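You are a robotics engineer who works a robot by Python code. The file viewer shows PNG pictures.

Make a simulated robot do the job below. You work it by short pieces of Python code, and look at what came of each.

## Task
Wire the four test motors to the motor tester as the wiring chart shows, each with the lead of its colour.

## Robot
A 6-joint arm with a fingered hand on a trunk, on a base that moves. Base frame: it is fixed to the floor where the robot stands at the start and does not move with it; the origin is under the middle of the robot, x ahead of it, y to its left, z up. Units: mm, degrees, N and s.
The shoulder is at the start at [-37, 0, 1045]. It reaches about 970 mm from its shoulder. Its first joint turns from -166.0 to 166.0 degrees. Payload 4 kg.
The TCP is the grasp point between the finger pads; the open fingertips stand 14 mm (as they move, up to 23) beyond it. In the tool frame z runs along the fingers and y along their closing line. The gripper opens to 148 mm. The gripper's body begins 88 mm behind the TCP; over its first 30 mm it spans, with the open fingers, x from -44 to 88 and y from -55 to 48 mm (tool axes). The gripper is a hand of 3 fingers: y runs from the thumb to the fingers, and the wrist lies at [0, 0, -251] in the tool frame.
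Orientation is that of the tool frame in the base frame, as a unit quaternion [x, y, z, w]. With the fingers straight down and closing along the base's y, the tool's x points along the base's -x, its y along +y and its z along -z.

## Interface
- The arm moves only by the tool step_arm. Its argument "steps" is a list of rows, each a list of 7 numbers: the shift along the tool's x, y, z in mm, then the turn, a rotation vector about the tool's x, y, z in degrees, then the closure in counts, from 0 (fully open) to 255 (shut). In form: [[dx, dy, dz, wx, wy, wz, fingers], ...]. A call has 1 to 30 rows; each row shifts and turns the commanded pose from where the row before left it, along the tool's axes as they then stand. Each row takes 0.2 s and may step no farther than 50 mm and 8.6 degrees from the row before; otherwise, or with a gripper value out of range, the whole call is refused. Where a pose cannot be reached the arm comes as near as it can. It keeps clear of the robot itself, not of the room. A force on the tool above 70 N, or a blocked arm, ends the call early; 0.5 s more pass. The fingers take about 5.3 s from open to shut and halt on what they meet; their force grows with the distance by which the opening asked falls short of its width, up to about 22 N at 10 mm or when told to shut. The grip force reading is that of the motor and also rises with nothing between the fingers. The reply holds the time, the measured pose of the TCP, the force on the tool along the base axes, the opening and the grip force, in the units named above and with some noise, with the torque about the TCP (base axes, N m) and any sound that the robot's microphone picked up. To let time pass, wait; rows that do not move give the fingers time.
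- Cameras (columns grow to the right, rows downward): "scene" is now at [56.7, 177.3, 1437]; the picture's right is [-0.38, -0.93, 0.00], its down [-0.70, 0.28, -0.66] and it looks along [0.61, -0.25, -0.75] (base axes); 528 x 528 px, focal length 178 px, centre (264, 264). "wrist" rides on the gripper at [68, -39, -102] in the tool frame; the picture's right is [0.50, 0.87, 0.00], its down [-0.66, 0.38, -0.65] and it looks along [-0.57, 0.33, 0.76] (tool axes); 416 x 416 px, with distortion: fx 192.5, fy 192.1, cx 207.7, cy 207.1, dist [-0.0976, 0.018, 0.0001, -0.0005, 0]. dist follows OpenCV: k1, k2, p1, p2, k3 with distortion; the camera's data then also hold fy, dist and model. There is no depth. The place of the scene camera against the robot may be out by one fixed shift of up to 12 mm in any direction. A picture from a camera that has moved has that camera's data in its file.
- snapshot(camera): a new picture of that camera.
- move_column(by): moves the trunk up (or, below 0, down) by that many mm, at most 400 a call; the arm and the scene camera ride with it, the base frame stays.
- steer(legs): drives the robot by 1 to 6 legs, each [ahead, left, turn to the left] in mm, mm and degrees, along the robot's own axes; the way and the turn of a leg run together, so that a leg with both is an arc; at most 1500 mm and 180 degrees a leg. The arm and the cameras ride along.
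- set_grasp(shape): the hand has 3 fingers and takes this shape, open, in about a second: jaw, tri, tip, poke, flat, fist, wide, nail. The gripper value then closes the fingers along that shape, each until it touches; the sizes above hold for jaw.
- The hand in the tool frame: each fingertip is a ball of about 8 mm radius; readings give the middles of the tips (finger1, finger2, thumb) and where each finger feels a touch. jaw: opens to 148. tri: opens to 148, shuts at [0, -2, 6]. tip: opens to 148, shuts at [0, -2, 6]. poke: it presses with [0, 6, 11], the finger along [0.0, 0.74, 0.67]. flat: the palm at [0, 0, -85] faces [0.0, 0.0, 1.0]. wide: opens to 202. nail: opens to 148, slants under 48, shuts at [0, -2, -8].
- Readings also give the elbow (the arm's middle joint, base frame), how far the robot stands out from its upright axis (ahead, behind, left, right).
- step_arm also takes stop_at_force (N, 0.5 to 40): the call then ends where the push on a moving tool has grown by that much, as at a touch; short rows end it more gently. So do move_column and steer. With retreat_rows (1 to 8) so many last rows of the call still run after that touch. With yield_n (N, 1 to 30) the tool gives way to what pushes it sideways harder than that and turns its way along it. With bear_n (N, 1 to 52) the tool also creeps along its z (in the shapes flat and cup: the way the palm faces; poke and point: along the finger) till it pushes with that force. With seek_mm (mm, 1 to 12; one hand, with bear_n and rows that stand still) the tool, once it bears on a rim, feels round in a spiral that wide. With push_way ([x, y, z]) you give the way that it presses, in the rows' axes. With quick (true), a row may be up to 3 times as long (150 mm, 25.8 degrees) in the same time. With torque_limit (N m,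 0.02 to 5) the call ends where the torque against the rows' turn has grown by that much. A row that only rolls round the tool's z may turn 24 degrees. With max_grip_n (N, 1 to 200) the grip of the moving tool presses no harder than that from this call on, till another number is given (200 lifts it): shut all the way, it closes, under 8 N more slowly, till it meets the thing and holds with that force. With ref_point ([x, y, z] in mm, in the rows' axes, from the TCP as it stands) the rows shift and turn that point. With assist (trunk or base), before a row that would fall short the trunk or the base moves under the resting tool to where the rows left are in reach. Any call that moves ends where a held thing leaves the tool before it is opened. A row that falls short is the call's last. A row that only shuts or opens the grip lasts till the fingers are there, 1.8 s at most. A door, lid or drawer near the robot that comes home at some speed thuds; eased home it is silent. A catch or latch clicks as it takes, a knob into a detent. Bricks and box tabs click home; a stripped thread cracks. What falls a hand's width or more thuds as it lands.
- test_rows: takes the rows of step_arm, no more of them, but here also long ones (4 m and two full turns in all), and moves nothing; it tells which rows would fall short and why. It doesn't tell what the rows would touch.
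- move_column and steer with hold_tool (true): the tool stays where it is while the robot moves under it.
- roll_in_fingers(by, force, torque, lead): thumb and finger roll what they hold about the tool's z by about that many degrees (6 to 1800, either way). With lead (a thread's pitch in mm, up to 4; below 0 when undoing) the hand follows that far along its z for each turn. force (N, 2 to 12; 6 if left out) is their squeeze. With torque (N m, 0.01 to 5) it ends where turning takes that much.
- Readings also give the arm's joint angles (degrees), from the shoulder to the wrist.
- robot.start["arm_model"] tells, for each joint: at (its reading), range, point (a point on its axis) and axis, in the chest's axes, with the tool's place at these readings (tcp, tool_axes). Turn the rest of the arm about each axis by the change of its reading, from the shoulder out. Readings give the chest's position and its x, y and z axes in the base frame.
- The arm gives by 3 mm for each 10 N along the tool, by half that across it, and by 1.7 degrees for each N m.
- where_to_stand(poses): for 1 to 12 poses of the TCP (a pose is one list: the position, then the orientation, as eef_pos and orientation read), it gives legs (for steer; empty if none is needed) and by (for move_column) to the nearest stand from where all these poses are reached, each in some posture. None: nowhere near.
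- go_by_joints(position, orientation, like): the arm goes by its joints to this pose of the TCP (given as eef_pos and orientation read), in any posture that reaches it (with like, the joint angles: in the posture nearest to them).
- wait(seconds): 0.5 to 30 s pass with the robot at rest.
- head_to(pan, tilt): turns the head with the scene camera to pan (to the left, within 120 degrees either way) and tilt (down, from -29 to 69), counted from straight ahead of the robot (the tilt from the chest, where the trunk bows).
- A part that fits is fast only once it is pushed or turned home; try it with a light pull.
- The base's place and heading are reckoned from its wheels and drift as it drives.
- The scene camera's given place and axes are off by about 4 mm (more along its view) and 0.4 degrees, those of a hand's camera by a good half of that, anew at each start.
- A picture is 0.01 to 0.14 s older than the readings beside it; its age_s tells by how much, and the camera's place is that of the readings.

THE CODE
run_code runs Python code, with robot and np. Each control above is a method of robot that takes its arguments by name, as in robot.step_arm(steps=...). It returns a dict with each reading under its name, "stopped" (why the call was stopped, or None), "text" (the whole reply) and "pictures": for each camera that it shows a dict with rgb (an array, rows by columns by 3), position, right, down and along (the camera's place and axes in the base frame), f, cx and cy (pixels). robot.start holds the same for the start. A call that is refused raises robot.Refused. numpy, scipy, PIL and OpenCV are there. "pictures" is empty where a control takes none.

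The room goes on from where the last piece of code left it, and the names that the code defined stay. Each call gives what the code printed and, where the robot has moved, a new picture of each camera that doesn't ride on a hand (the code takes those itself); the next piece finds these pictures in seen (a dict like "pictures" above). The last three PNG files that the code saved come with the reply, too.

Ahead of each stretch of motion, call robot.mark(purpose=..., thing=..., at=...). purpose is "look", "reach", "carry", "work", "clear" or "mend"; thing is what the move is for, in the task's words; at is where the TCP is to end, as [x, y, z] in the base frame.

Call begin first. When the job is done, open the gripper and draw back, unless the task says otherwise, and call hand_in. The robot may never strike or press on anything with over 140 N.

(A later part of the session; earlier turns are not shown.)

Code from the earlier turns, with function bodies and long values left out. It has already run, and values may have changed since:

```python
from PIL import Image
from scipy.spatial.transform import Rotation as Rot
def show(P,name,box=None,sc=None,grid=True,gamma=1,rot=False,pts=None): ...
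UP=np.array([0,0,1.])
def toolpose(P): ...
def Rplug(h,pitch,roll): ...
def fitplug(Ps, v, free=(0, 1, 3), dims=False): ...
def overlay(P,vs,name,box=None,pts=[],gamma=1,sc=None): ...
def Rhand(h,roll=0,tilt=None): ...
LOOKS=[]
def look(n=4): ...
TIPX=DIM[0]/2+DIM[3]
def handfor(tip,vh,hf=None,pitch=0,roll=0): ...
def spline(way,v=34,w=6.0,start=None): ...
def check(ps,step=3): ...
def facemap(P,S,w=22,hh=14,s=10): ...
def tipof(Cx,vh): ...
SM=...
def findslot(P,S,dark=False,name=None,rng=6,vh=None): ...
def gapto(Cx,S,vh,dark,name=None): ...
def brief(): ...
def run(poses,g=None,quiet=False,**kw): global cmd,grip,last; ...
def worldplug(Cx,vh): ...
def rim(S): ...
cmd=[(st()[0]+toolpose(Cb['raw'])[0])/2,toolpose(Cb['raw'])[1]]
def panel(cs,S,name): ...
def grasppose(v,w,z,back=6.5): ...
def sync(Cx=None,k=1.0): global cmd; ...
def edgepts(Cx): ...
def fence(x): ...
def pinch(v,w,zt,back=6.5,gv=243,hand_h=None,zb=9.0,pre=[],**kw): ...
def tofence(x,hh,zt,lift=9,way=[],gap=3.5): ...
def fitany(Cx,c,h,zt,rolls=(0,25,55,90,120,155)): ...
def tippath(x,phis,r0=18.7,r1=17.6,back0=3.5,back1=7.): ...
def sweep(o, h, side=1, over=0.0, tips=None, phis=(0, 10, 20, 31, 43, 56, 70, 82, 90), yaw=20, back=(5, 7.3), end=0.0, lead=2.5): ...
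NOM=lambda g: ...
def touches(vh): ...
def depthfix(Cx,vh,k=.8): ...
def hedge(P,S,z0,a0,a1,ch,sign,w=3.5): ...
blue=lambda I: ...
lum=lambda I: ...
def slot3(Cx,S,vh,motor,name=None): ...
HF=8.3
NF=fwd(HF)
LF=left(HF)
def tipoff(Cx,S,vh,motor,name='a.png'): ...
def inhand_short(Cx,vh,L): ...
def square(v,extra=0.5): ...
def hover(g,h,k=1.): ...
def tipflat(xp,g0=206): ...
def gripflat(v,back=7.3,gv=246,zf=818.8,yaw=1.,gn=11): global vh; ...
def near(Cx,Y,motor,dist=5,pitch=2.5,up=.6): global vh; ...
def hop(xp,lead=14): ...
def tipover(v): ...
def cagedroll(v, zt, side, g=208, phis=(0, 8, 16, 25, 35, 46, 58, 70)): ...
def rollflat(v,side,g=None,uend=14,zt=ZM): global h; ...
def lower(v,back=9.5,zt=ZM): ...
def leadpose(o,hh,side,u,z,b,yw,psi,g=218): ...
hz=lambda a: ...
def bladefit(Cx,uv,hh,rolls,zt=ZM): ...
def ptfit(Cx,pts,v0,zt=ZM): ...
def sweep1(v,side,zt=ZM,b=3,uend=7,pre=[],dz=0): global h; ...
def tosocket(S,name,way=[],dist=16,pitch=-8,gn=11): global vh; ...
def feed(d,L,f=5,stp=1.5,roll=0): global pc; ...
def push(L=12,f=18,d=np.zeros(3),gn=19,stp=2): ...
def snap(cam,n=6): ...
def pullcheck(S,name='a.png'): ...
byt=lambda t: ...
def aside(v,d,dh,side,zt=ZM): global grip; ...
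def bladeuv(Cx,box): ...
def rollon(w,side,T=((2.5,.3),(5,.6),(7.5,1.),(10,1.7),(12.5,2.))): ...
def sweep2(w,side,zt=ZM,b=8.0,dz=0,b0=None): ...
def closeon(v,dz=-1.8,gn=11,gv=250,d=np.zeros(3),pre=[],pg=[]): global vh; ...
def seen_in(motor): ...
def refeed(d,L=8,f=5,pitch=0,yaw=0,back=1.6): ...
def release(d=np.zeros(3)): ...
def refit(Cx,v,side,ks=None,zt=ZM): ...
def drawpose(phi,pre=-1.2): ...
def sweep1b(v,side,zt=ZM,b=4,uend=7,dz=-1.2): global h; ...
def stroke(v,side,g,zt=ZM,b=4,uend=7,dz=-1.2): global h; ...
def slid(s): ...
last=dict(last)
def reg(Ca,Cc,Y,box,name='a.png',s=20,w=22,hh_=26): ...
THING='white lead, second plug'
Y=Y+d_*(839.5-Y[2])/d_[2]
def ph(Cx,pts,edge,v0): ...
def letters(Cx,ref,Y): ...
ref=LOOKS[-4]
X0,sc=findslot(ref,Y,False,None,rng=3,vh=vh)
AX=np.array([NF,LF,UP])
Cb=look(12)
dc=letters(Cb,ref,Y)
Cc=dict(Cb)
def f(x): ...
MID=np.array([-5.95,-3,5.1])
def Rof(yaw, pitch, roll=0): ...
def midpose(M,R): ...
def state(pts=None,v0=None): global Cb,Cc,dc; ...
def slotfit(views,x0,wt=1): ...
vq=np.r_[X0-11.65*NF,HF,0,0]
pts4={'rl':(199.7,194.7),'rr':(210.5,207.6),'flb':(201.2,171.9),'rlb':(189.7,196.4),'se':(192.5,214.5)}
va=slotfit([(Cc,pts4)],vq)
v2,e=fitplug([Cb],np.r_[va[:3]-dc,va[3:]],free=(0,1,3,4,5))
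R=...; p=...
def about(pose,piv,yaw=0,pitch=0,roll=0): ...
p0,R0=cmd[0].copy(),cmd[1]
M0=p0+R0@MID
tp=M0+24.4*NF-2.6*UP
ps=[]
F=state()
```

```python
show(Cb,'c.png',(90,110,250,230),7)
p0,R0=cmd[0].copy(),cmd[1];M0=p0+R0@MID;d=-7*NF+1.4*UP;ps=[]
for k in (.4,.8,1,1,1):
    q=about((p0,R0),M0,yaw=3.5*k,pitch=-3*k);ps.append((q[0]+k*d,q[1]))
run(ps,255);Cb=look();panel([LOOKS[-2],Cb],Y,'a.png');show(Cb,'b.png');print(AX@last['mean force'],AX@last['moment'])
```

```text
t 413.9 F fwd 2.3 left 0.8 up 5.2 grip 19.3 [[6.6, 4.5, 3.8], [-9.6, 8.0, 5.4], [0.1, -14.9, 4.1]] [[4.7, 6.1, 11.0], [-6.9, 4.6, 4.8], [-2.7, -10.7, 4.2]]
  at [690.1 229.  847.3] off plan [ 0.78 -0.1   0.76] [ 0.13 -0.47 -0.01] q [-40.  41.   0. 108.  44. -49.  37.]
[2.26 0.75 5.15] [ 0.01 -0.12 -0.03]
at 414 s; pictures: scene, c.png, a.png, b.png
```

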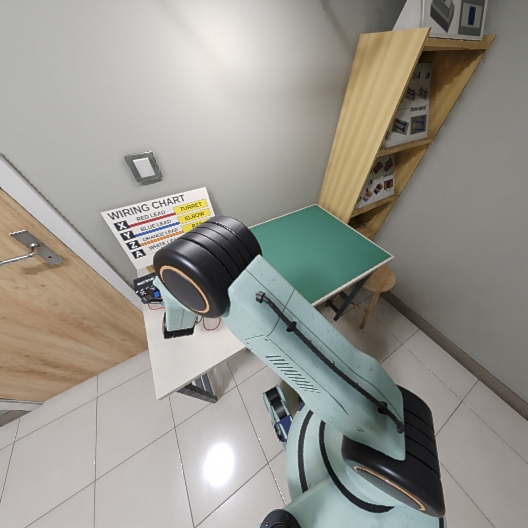

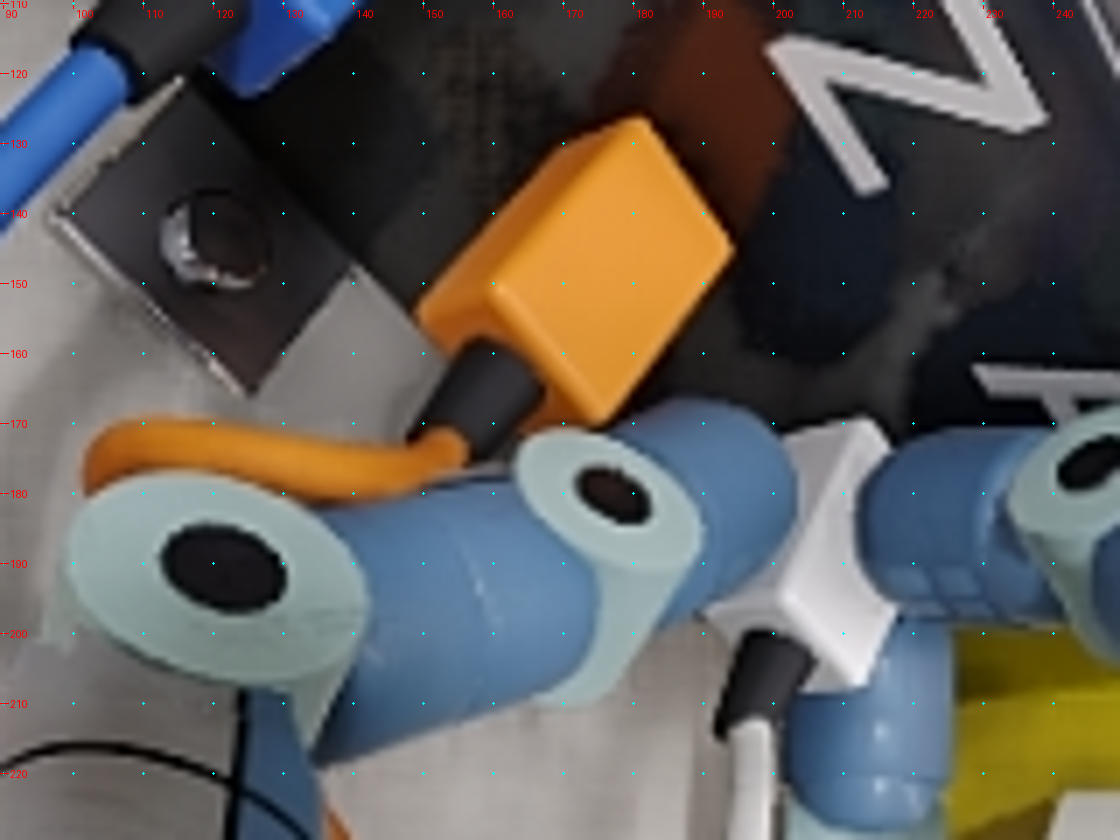

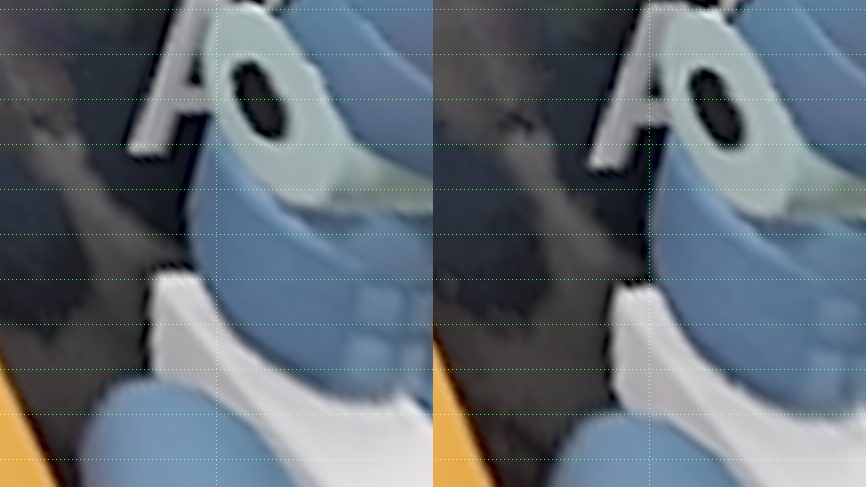

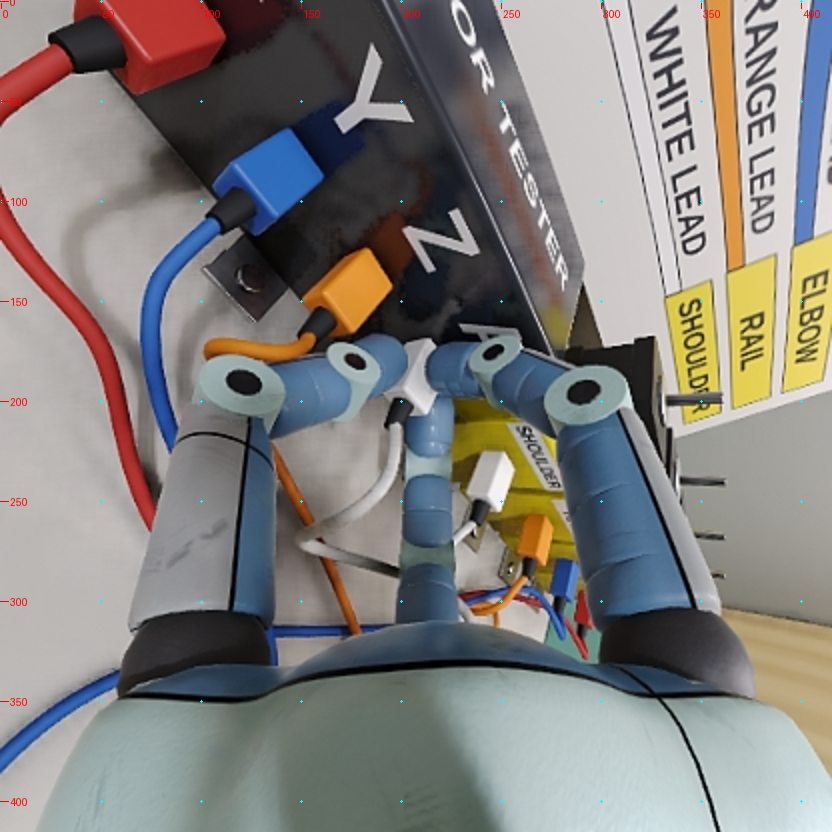

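```python
dc=letters(Cb,ref,Y);p,R=toolpose(Cb['raw'])
print([np.round(AX@(p+dc+R@t-X0),1) for t in NOM(226)])
p0,R=cmd[0].copy(),cmd[1]
robot.mark(purpose='clear',thing=THING,at=(p0-9*NF+20*UP).tolist())
run([(p0+.6*NF+.5*UP,R)]*2,226)
run([(p0-1.5*NF+5*UP,R),(p0-9*NF+20*UP,R)],220)
Cb=look(8);show(Cb,'b.png');panel([LOOKS[-2],Cb],Y,'a.png')
```

```text
cam corr fwd -0.8 left 1.5 up 3.0 [ 0.44 -2.66 -0.57  1.38  0.13  1.28] [0.4, 0.97, 0.98]
[array([-8. , -0.4, 21.5]), array([-19.5, -14. ,  -0.6]), array([-18.8,  14.4,  -0.3])]
t 415.2 F fwd -1.4 left 2.3 up -0.3 grip 0.0 [[13.3, 8.0, 4.7], [-14.8, 7.8, 5.6], [0.3, -17.7, 7.2]] [[15.7, 8.7, 12.2], None, [-2.8, -10.8, 7.4]]
  at [688.9 229.  844.2] off plan [-1.02 -0.19 -2.84] [-0.12 -0.   -0.08] q [-40.  41.   0. 108.  45. -48.  37.]
t 416.1 F fwd -0.5 left -0.3 up -0.2 grip 0.0 [[16.6, 9.8, 6.1], [-15.6, 8.6, 6.1], [0.4, -17.9, 4.7]] None
  at [680.9 226.  865.1] off plan [ 0.48 -1.8  -1.44] [-0.12 -0.   -0.08] q [-41.  38.   0. 110.  46. -48.  36.]
at 416 s; pictures: scene, b.png, a.png
```

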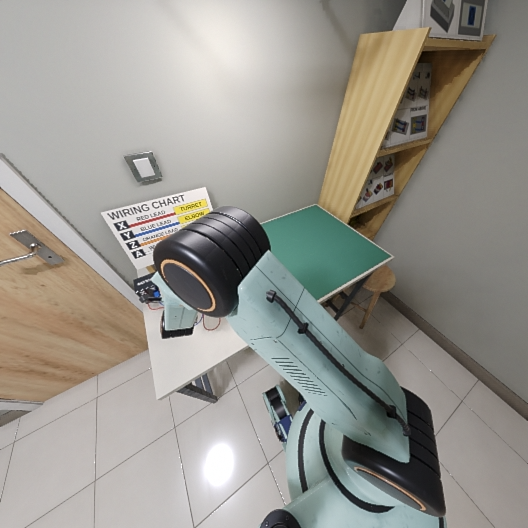

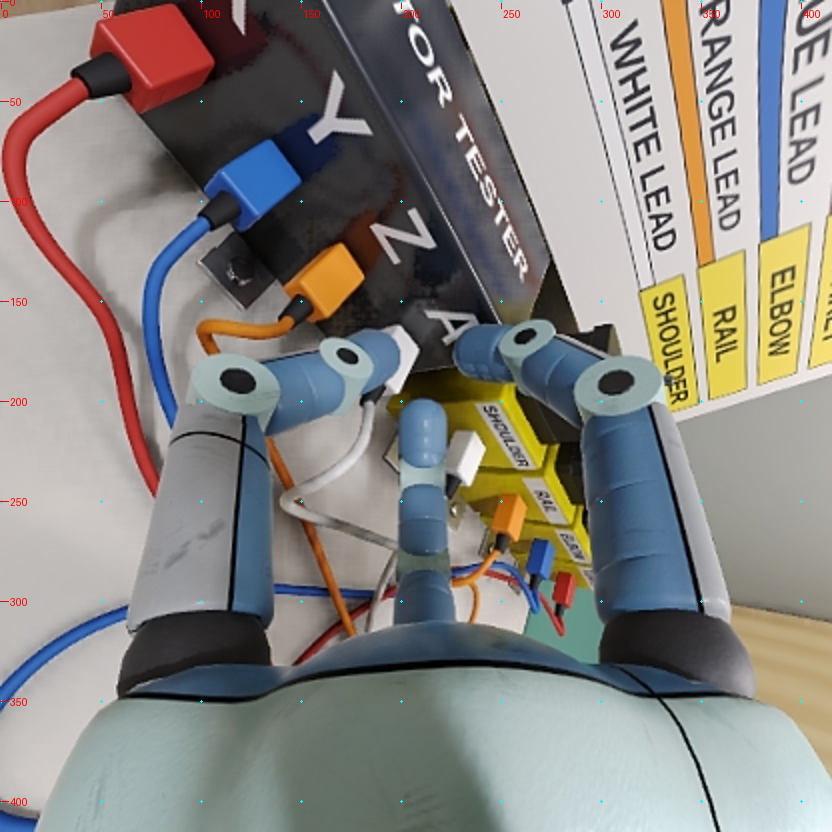

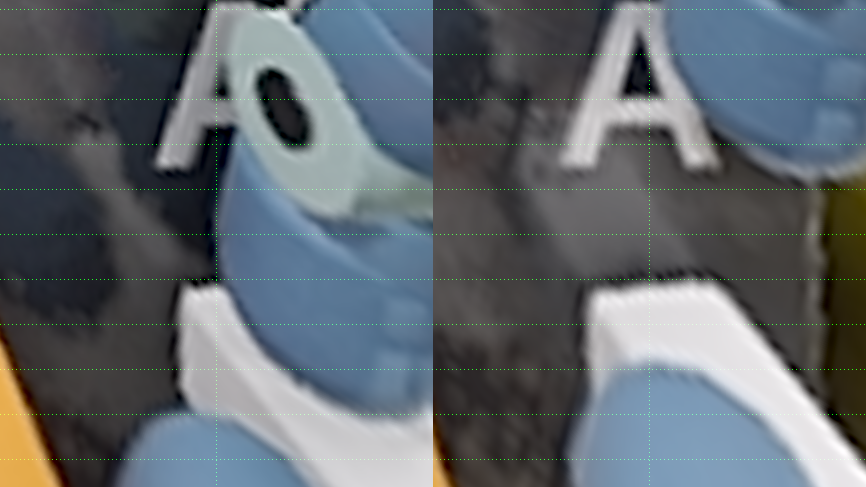

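```python
CL=Cb;show(CL,'c.png',(195,185,305,325),8)
sync()
end=np.array([575,185,965.]);ps=spline([(cmd[0]-22*NF+28*UP,cmd[1]),(end,Rhand(3))],v=30,w=6);assert check(ps)
robot.mark(purpose='clear',thing='wired motor tester and motors',at=end.tolist())
run(ps,[220]*2+[0]*(len(ps)-2),max_grip_n=200)
```

```text
sync [ 0.31 -1.21 -2.2 ] [-0.22  0.07 -0.16]
n 7 min [-48.  13. 112.  46. -48.   5.   0.] max [-41.  36. 123.  84. -37.  36.   0.] maxstep [2. 5. 3. 9. 4. 8. 0.]
t 418.0 F fwd 0.4 left -0.3 up -0.3 grip 0.1 [[70.6, 40.8, 6.0], [-71.1, 40.4, 5.4], [-0.1, -81.5, 5.6]] None
  at [573.  187.8 963.9] off plan [-2.   2.8 -1.1] [ 0.01 -0.19  0.1 ] q [-48.  13.   0. 123.  84. -38.   5.]
at 418 s; pictures: scene, c.png
```

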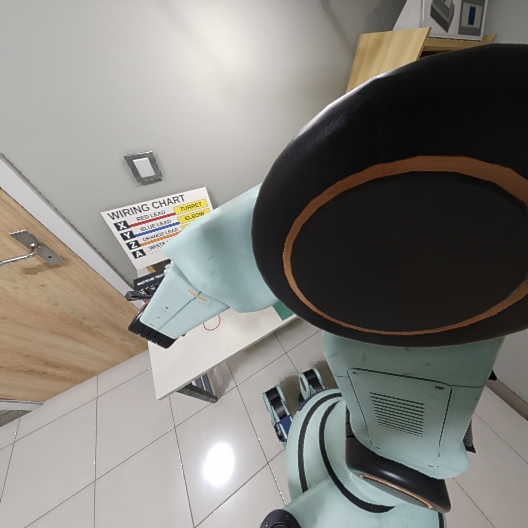

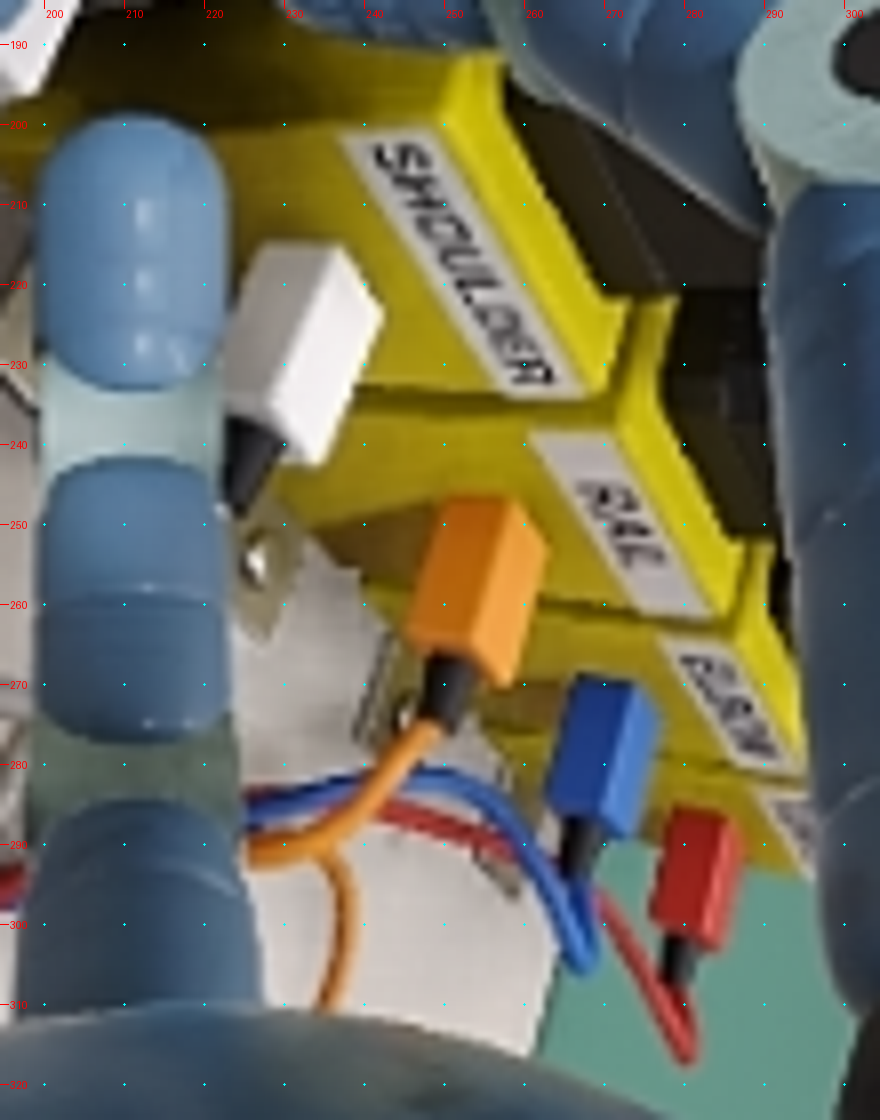

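```python
Cb=look(12)
I=Image.fromarray(np.clip(Cb['rgb'],0,255).astype(np.uint8)).resize((1248,1248),Image.BICUBIC).rotate(65,Image.BICUBIC);I.save('a.png')
show(Cb,'b.png',(130,50,290,260),5)
```

```text
at 418 s; pictures: a.png, b.png
```

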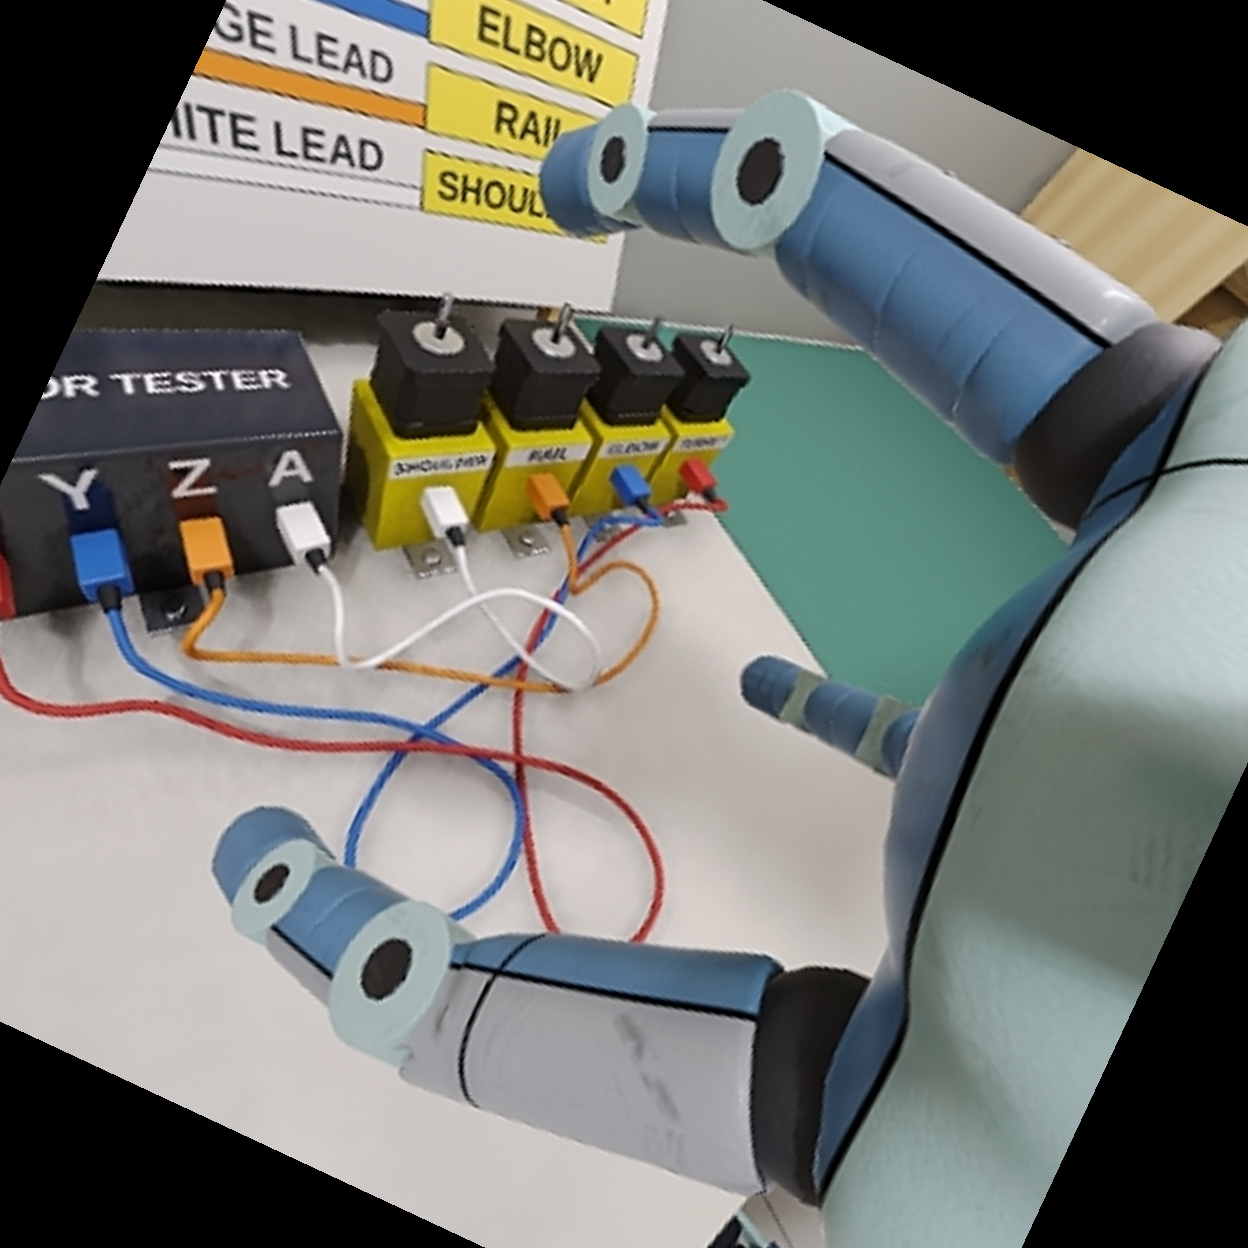

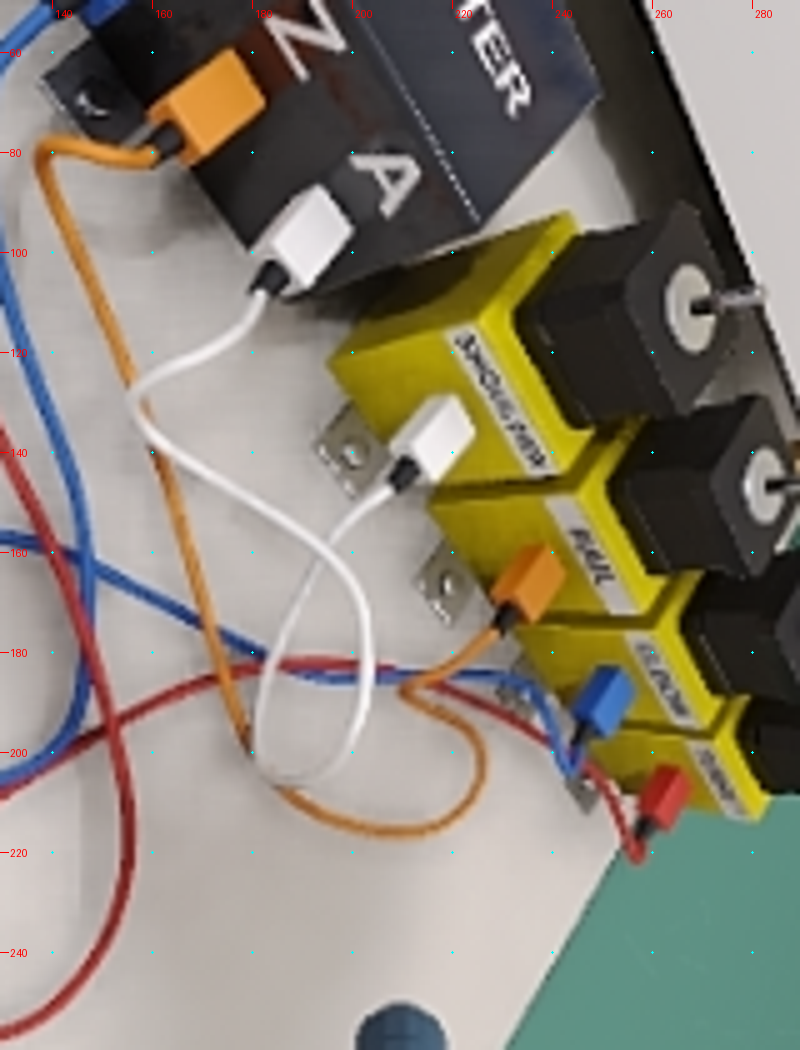

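```python
rows=[]
for c in (Cb,[c for c in LOOKS if c.get('L') and c['L']['time_s']==364.9][0]):
    ims=[facemap(c,np.r_[SM[n][:2],846]+2.5*NF,w=24,hh=24,s=7) for n in ('SHOULDER','RAIL','ELBOW','TURRET')]
    I=(255*(np.clip(np.hstack(ims),0,255)/255)**.8).astype(np.uint8);I[::35,::4,1]=255;rows.append(I)
Image.fromarray(np.vstack(rows)).save('a.png')
```

```text
at 418 s; pictures: a.png
```

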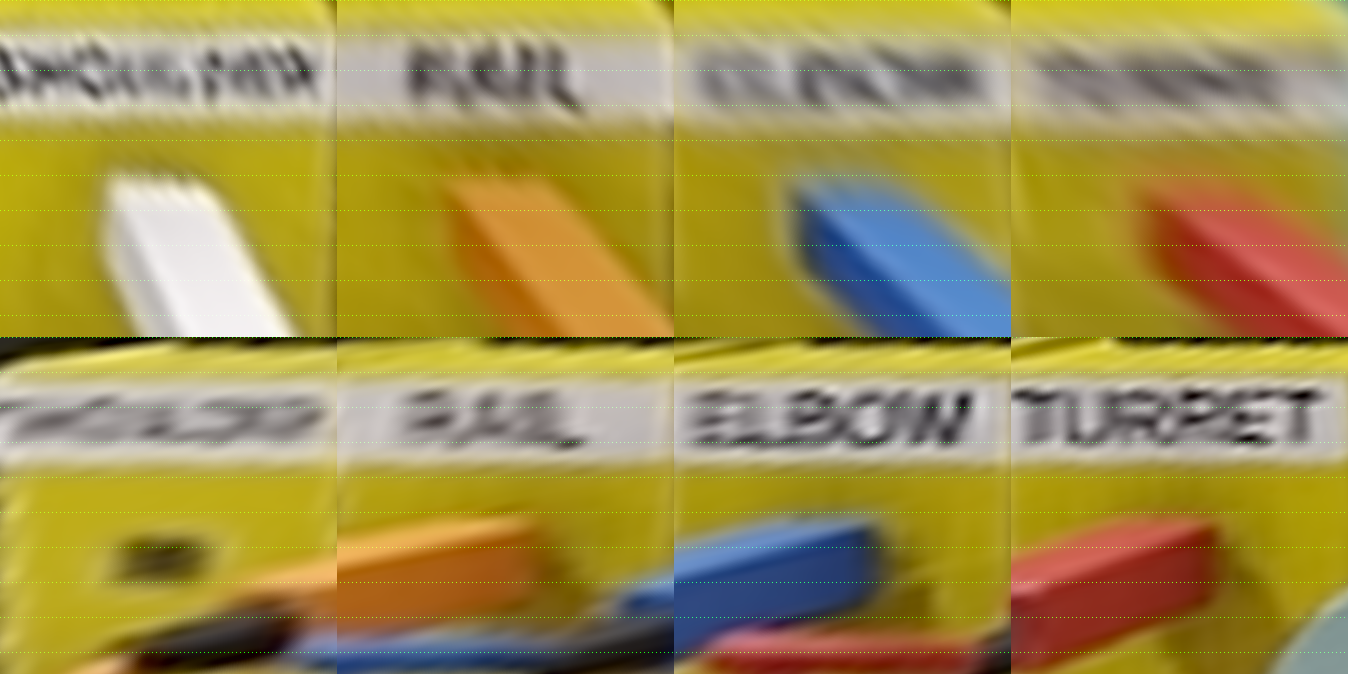

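Request:
hand_in()

```text
Handed in.
```

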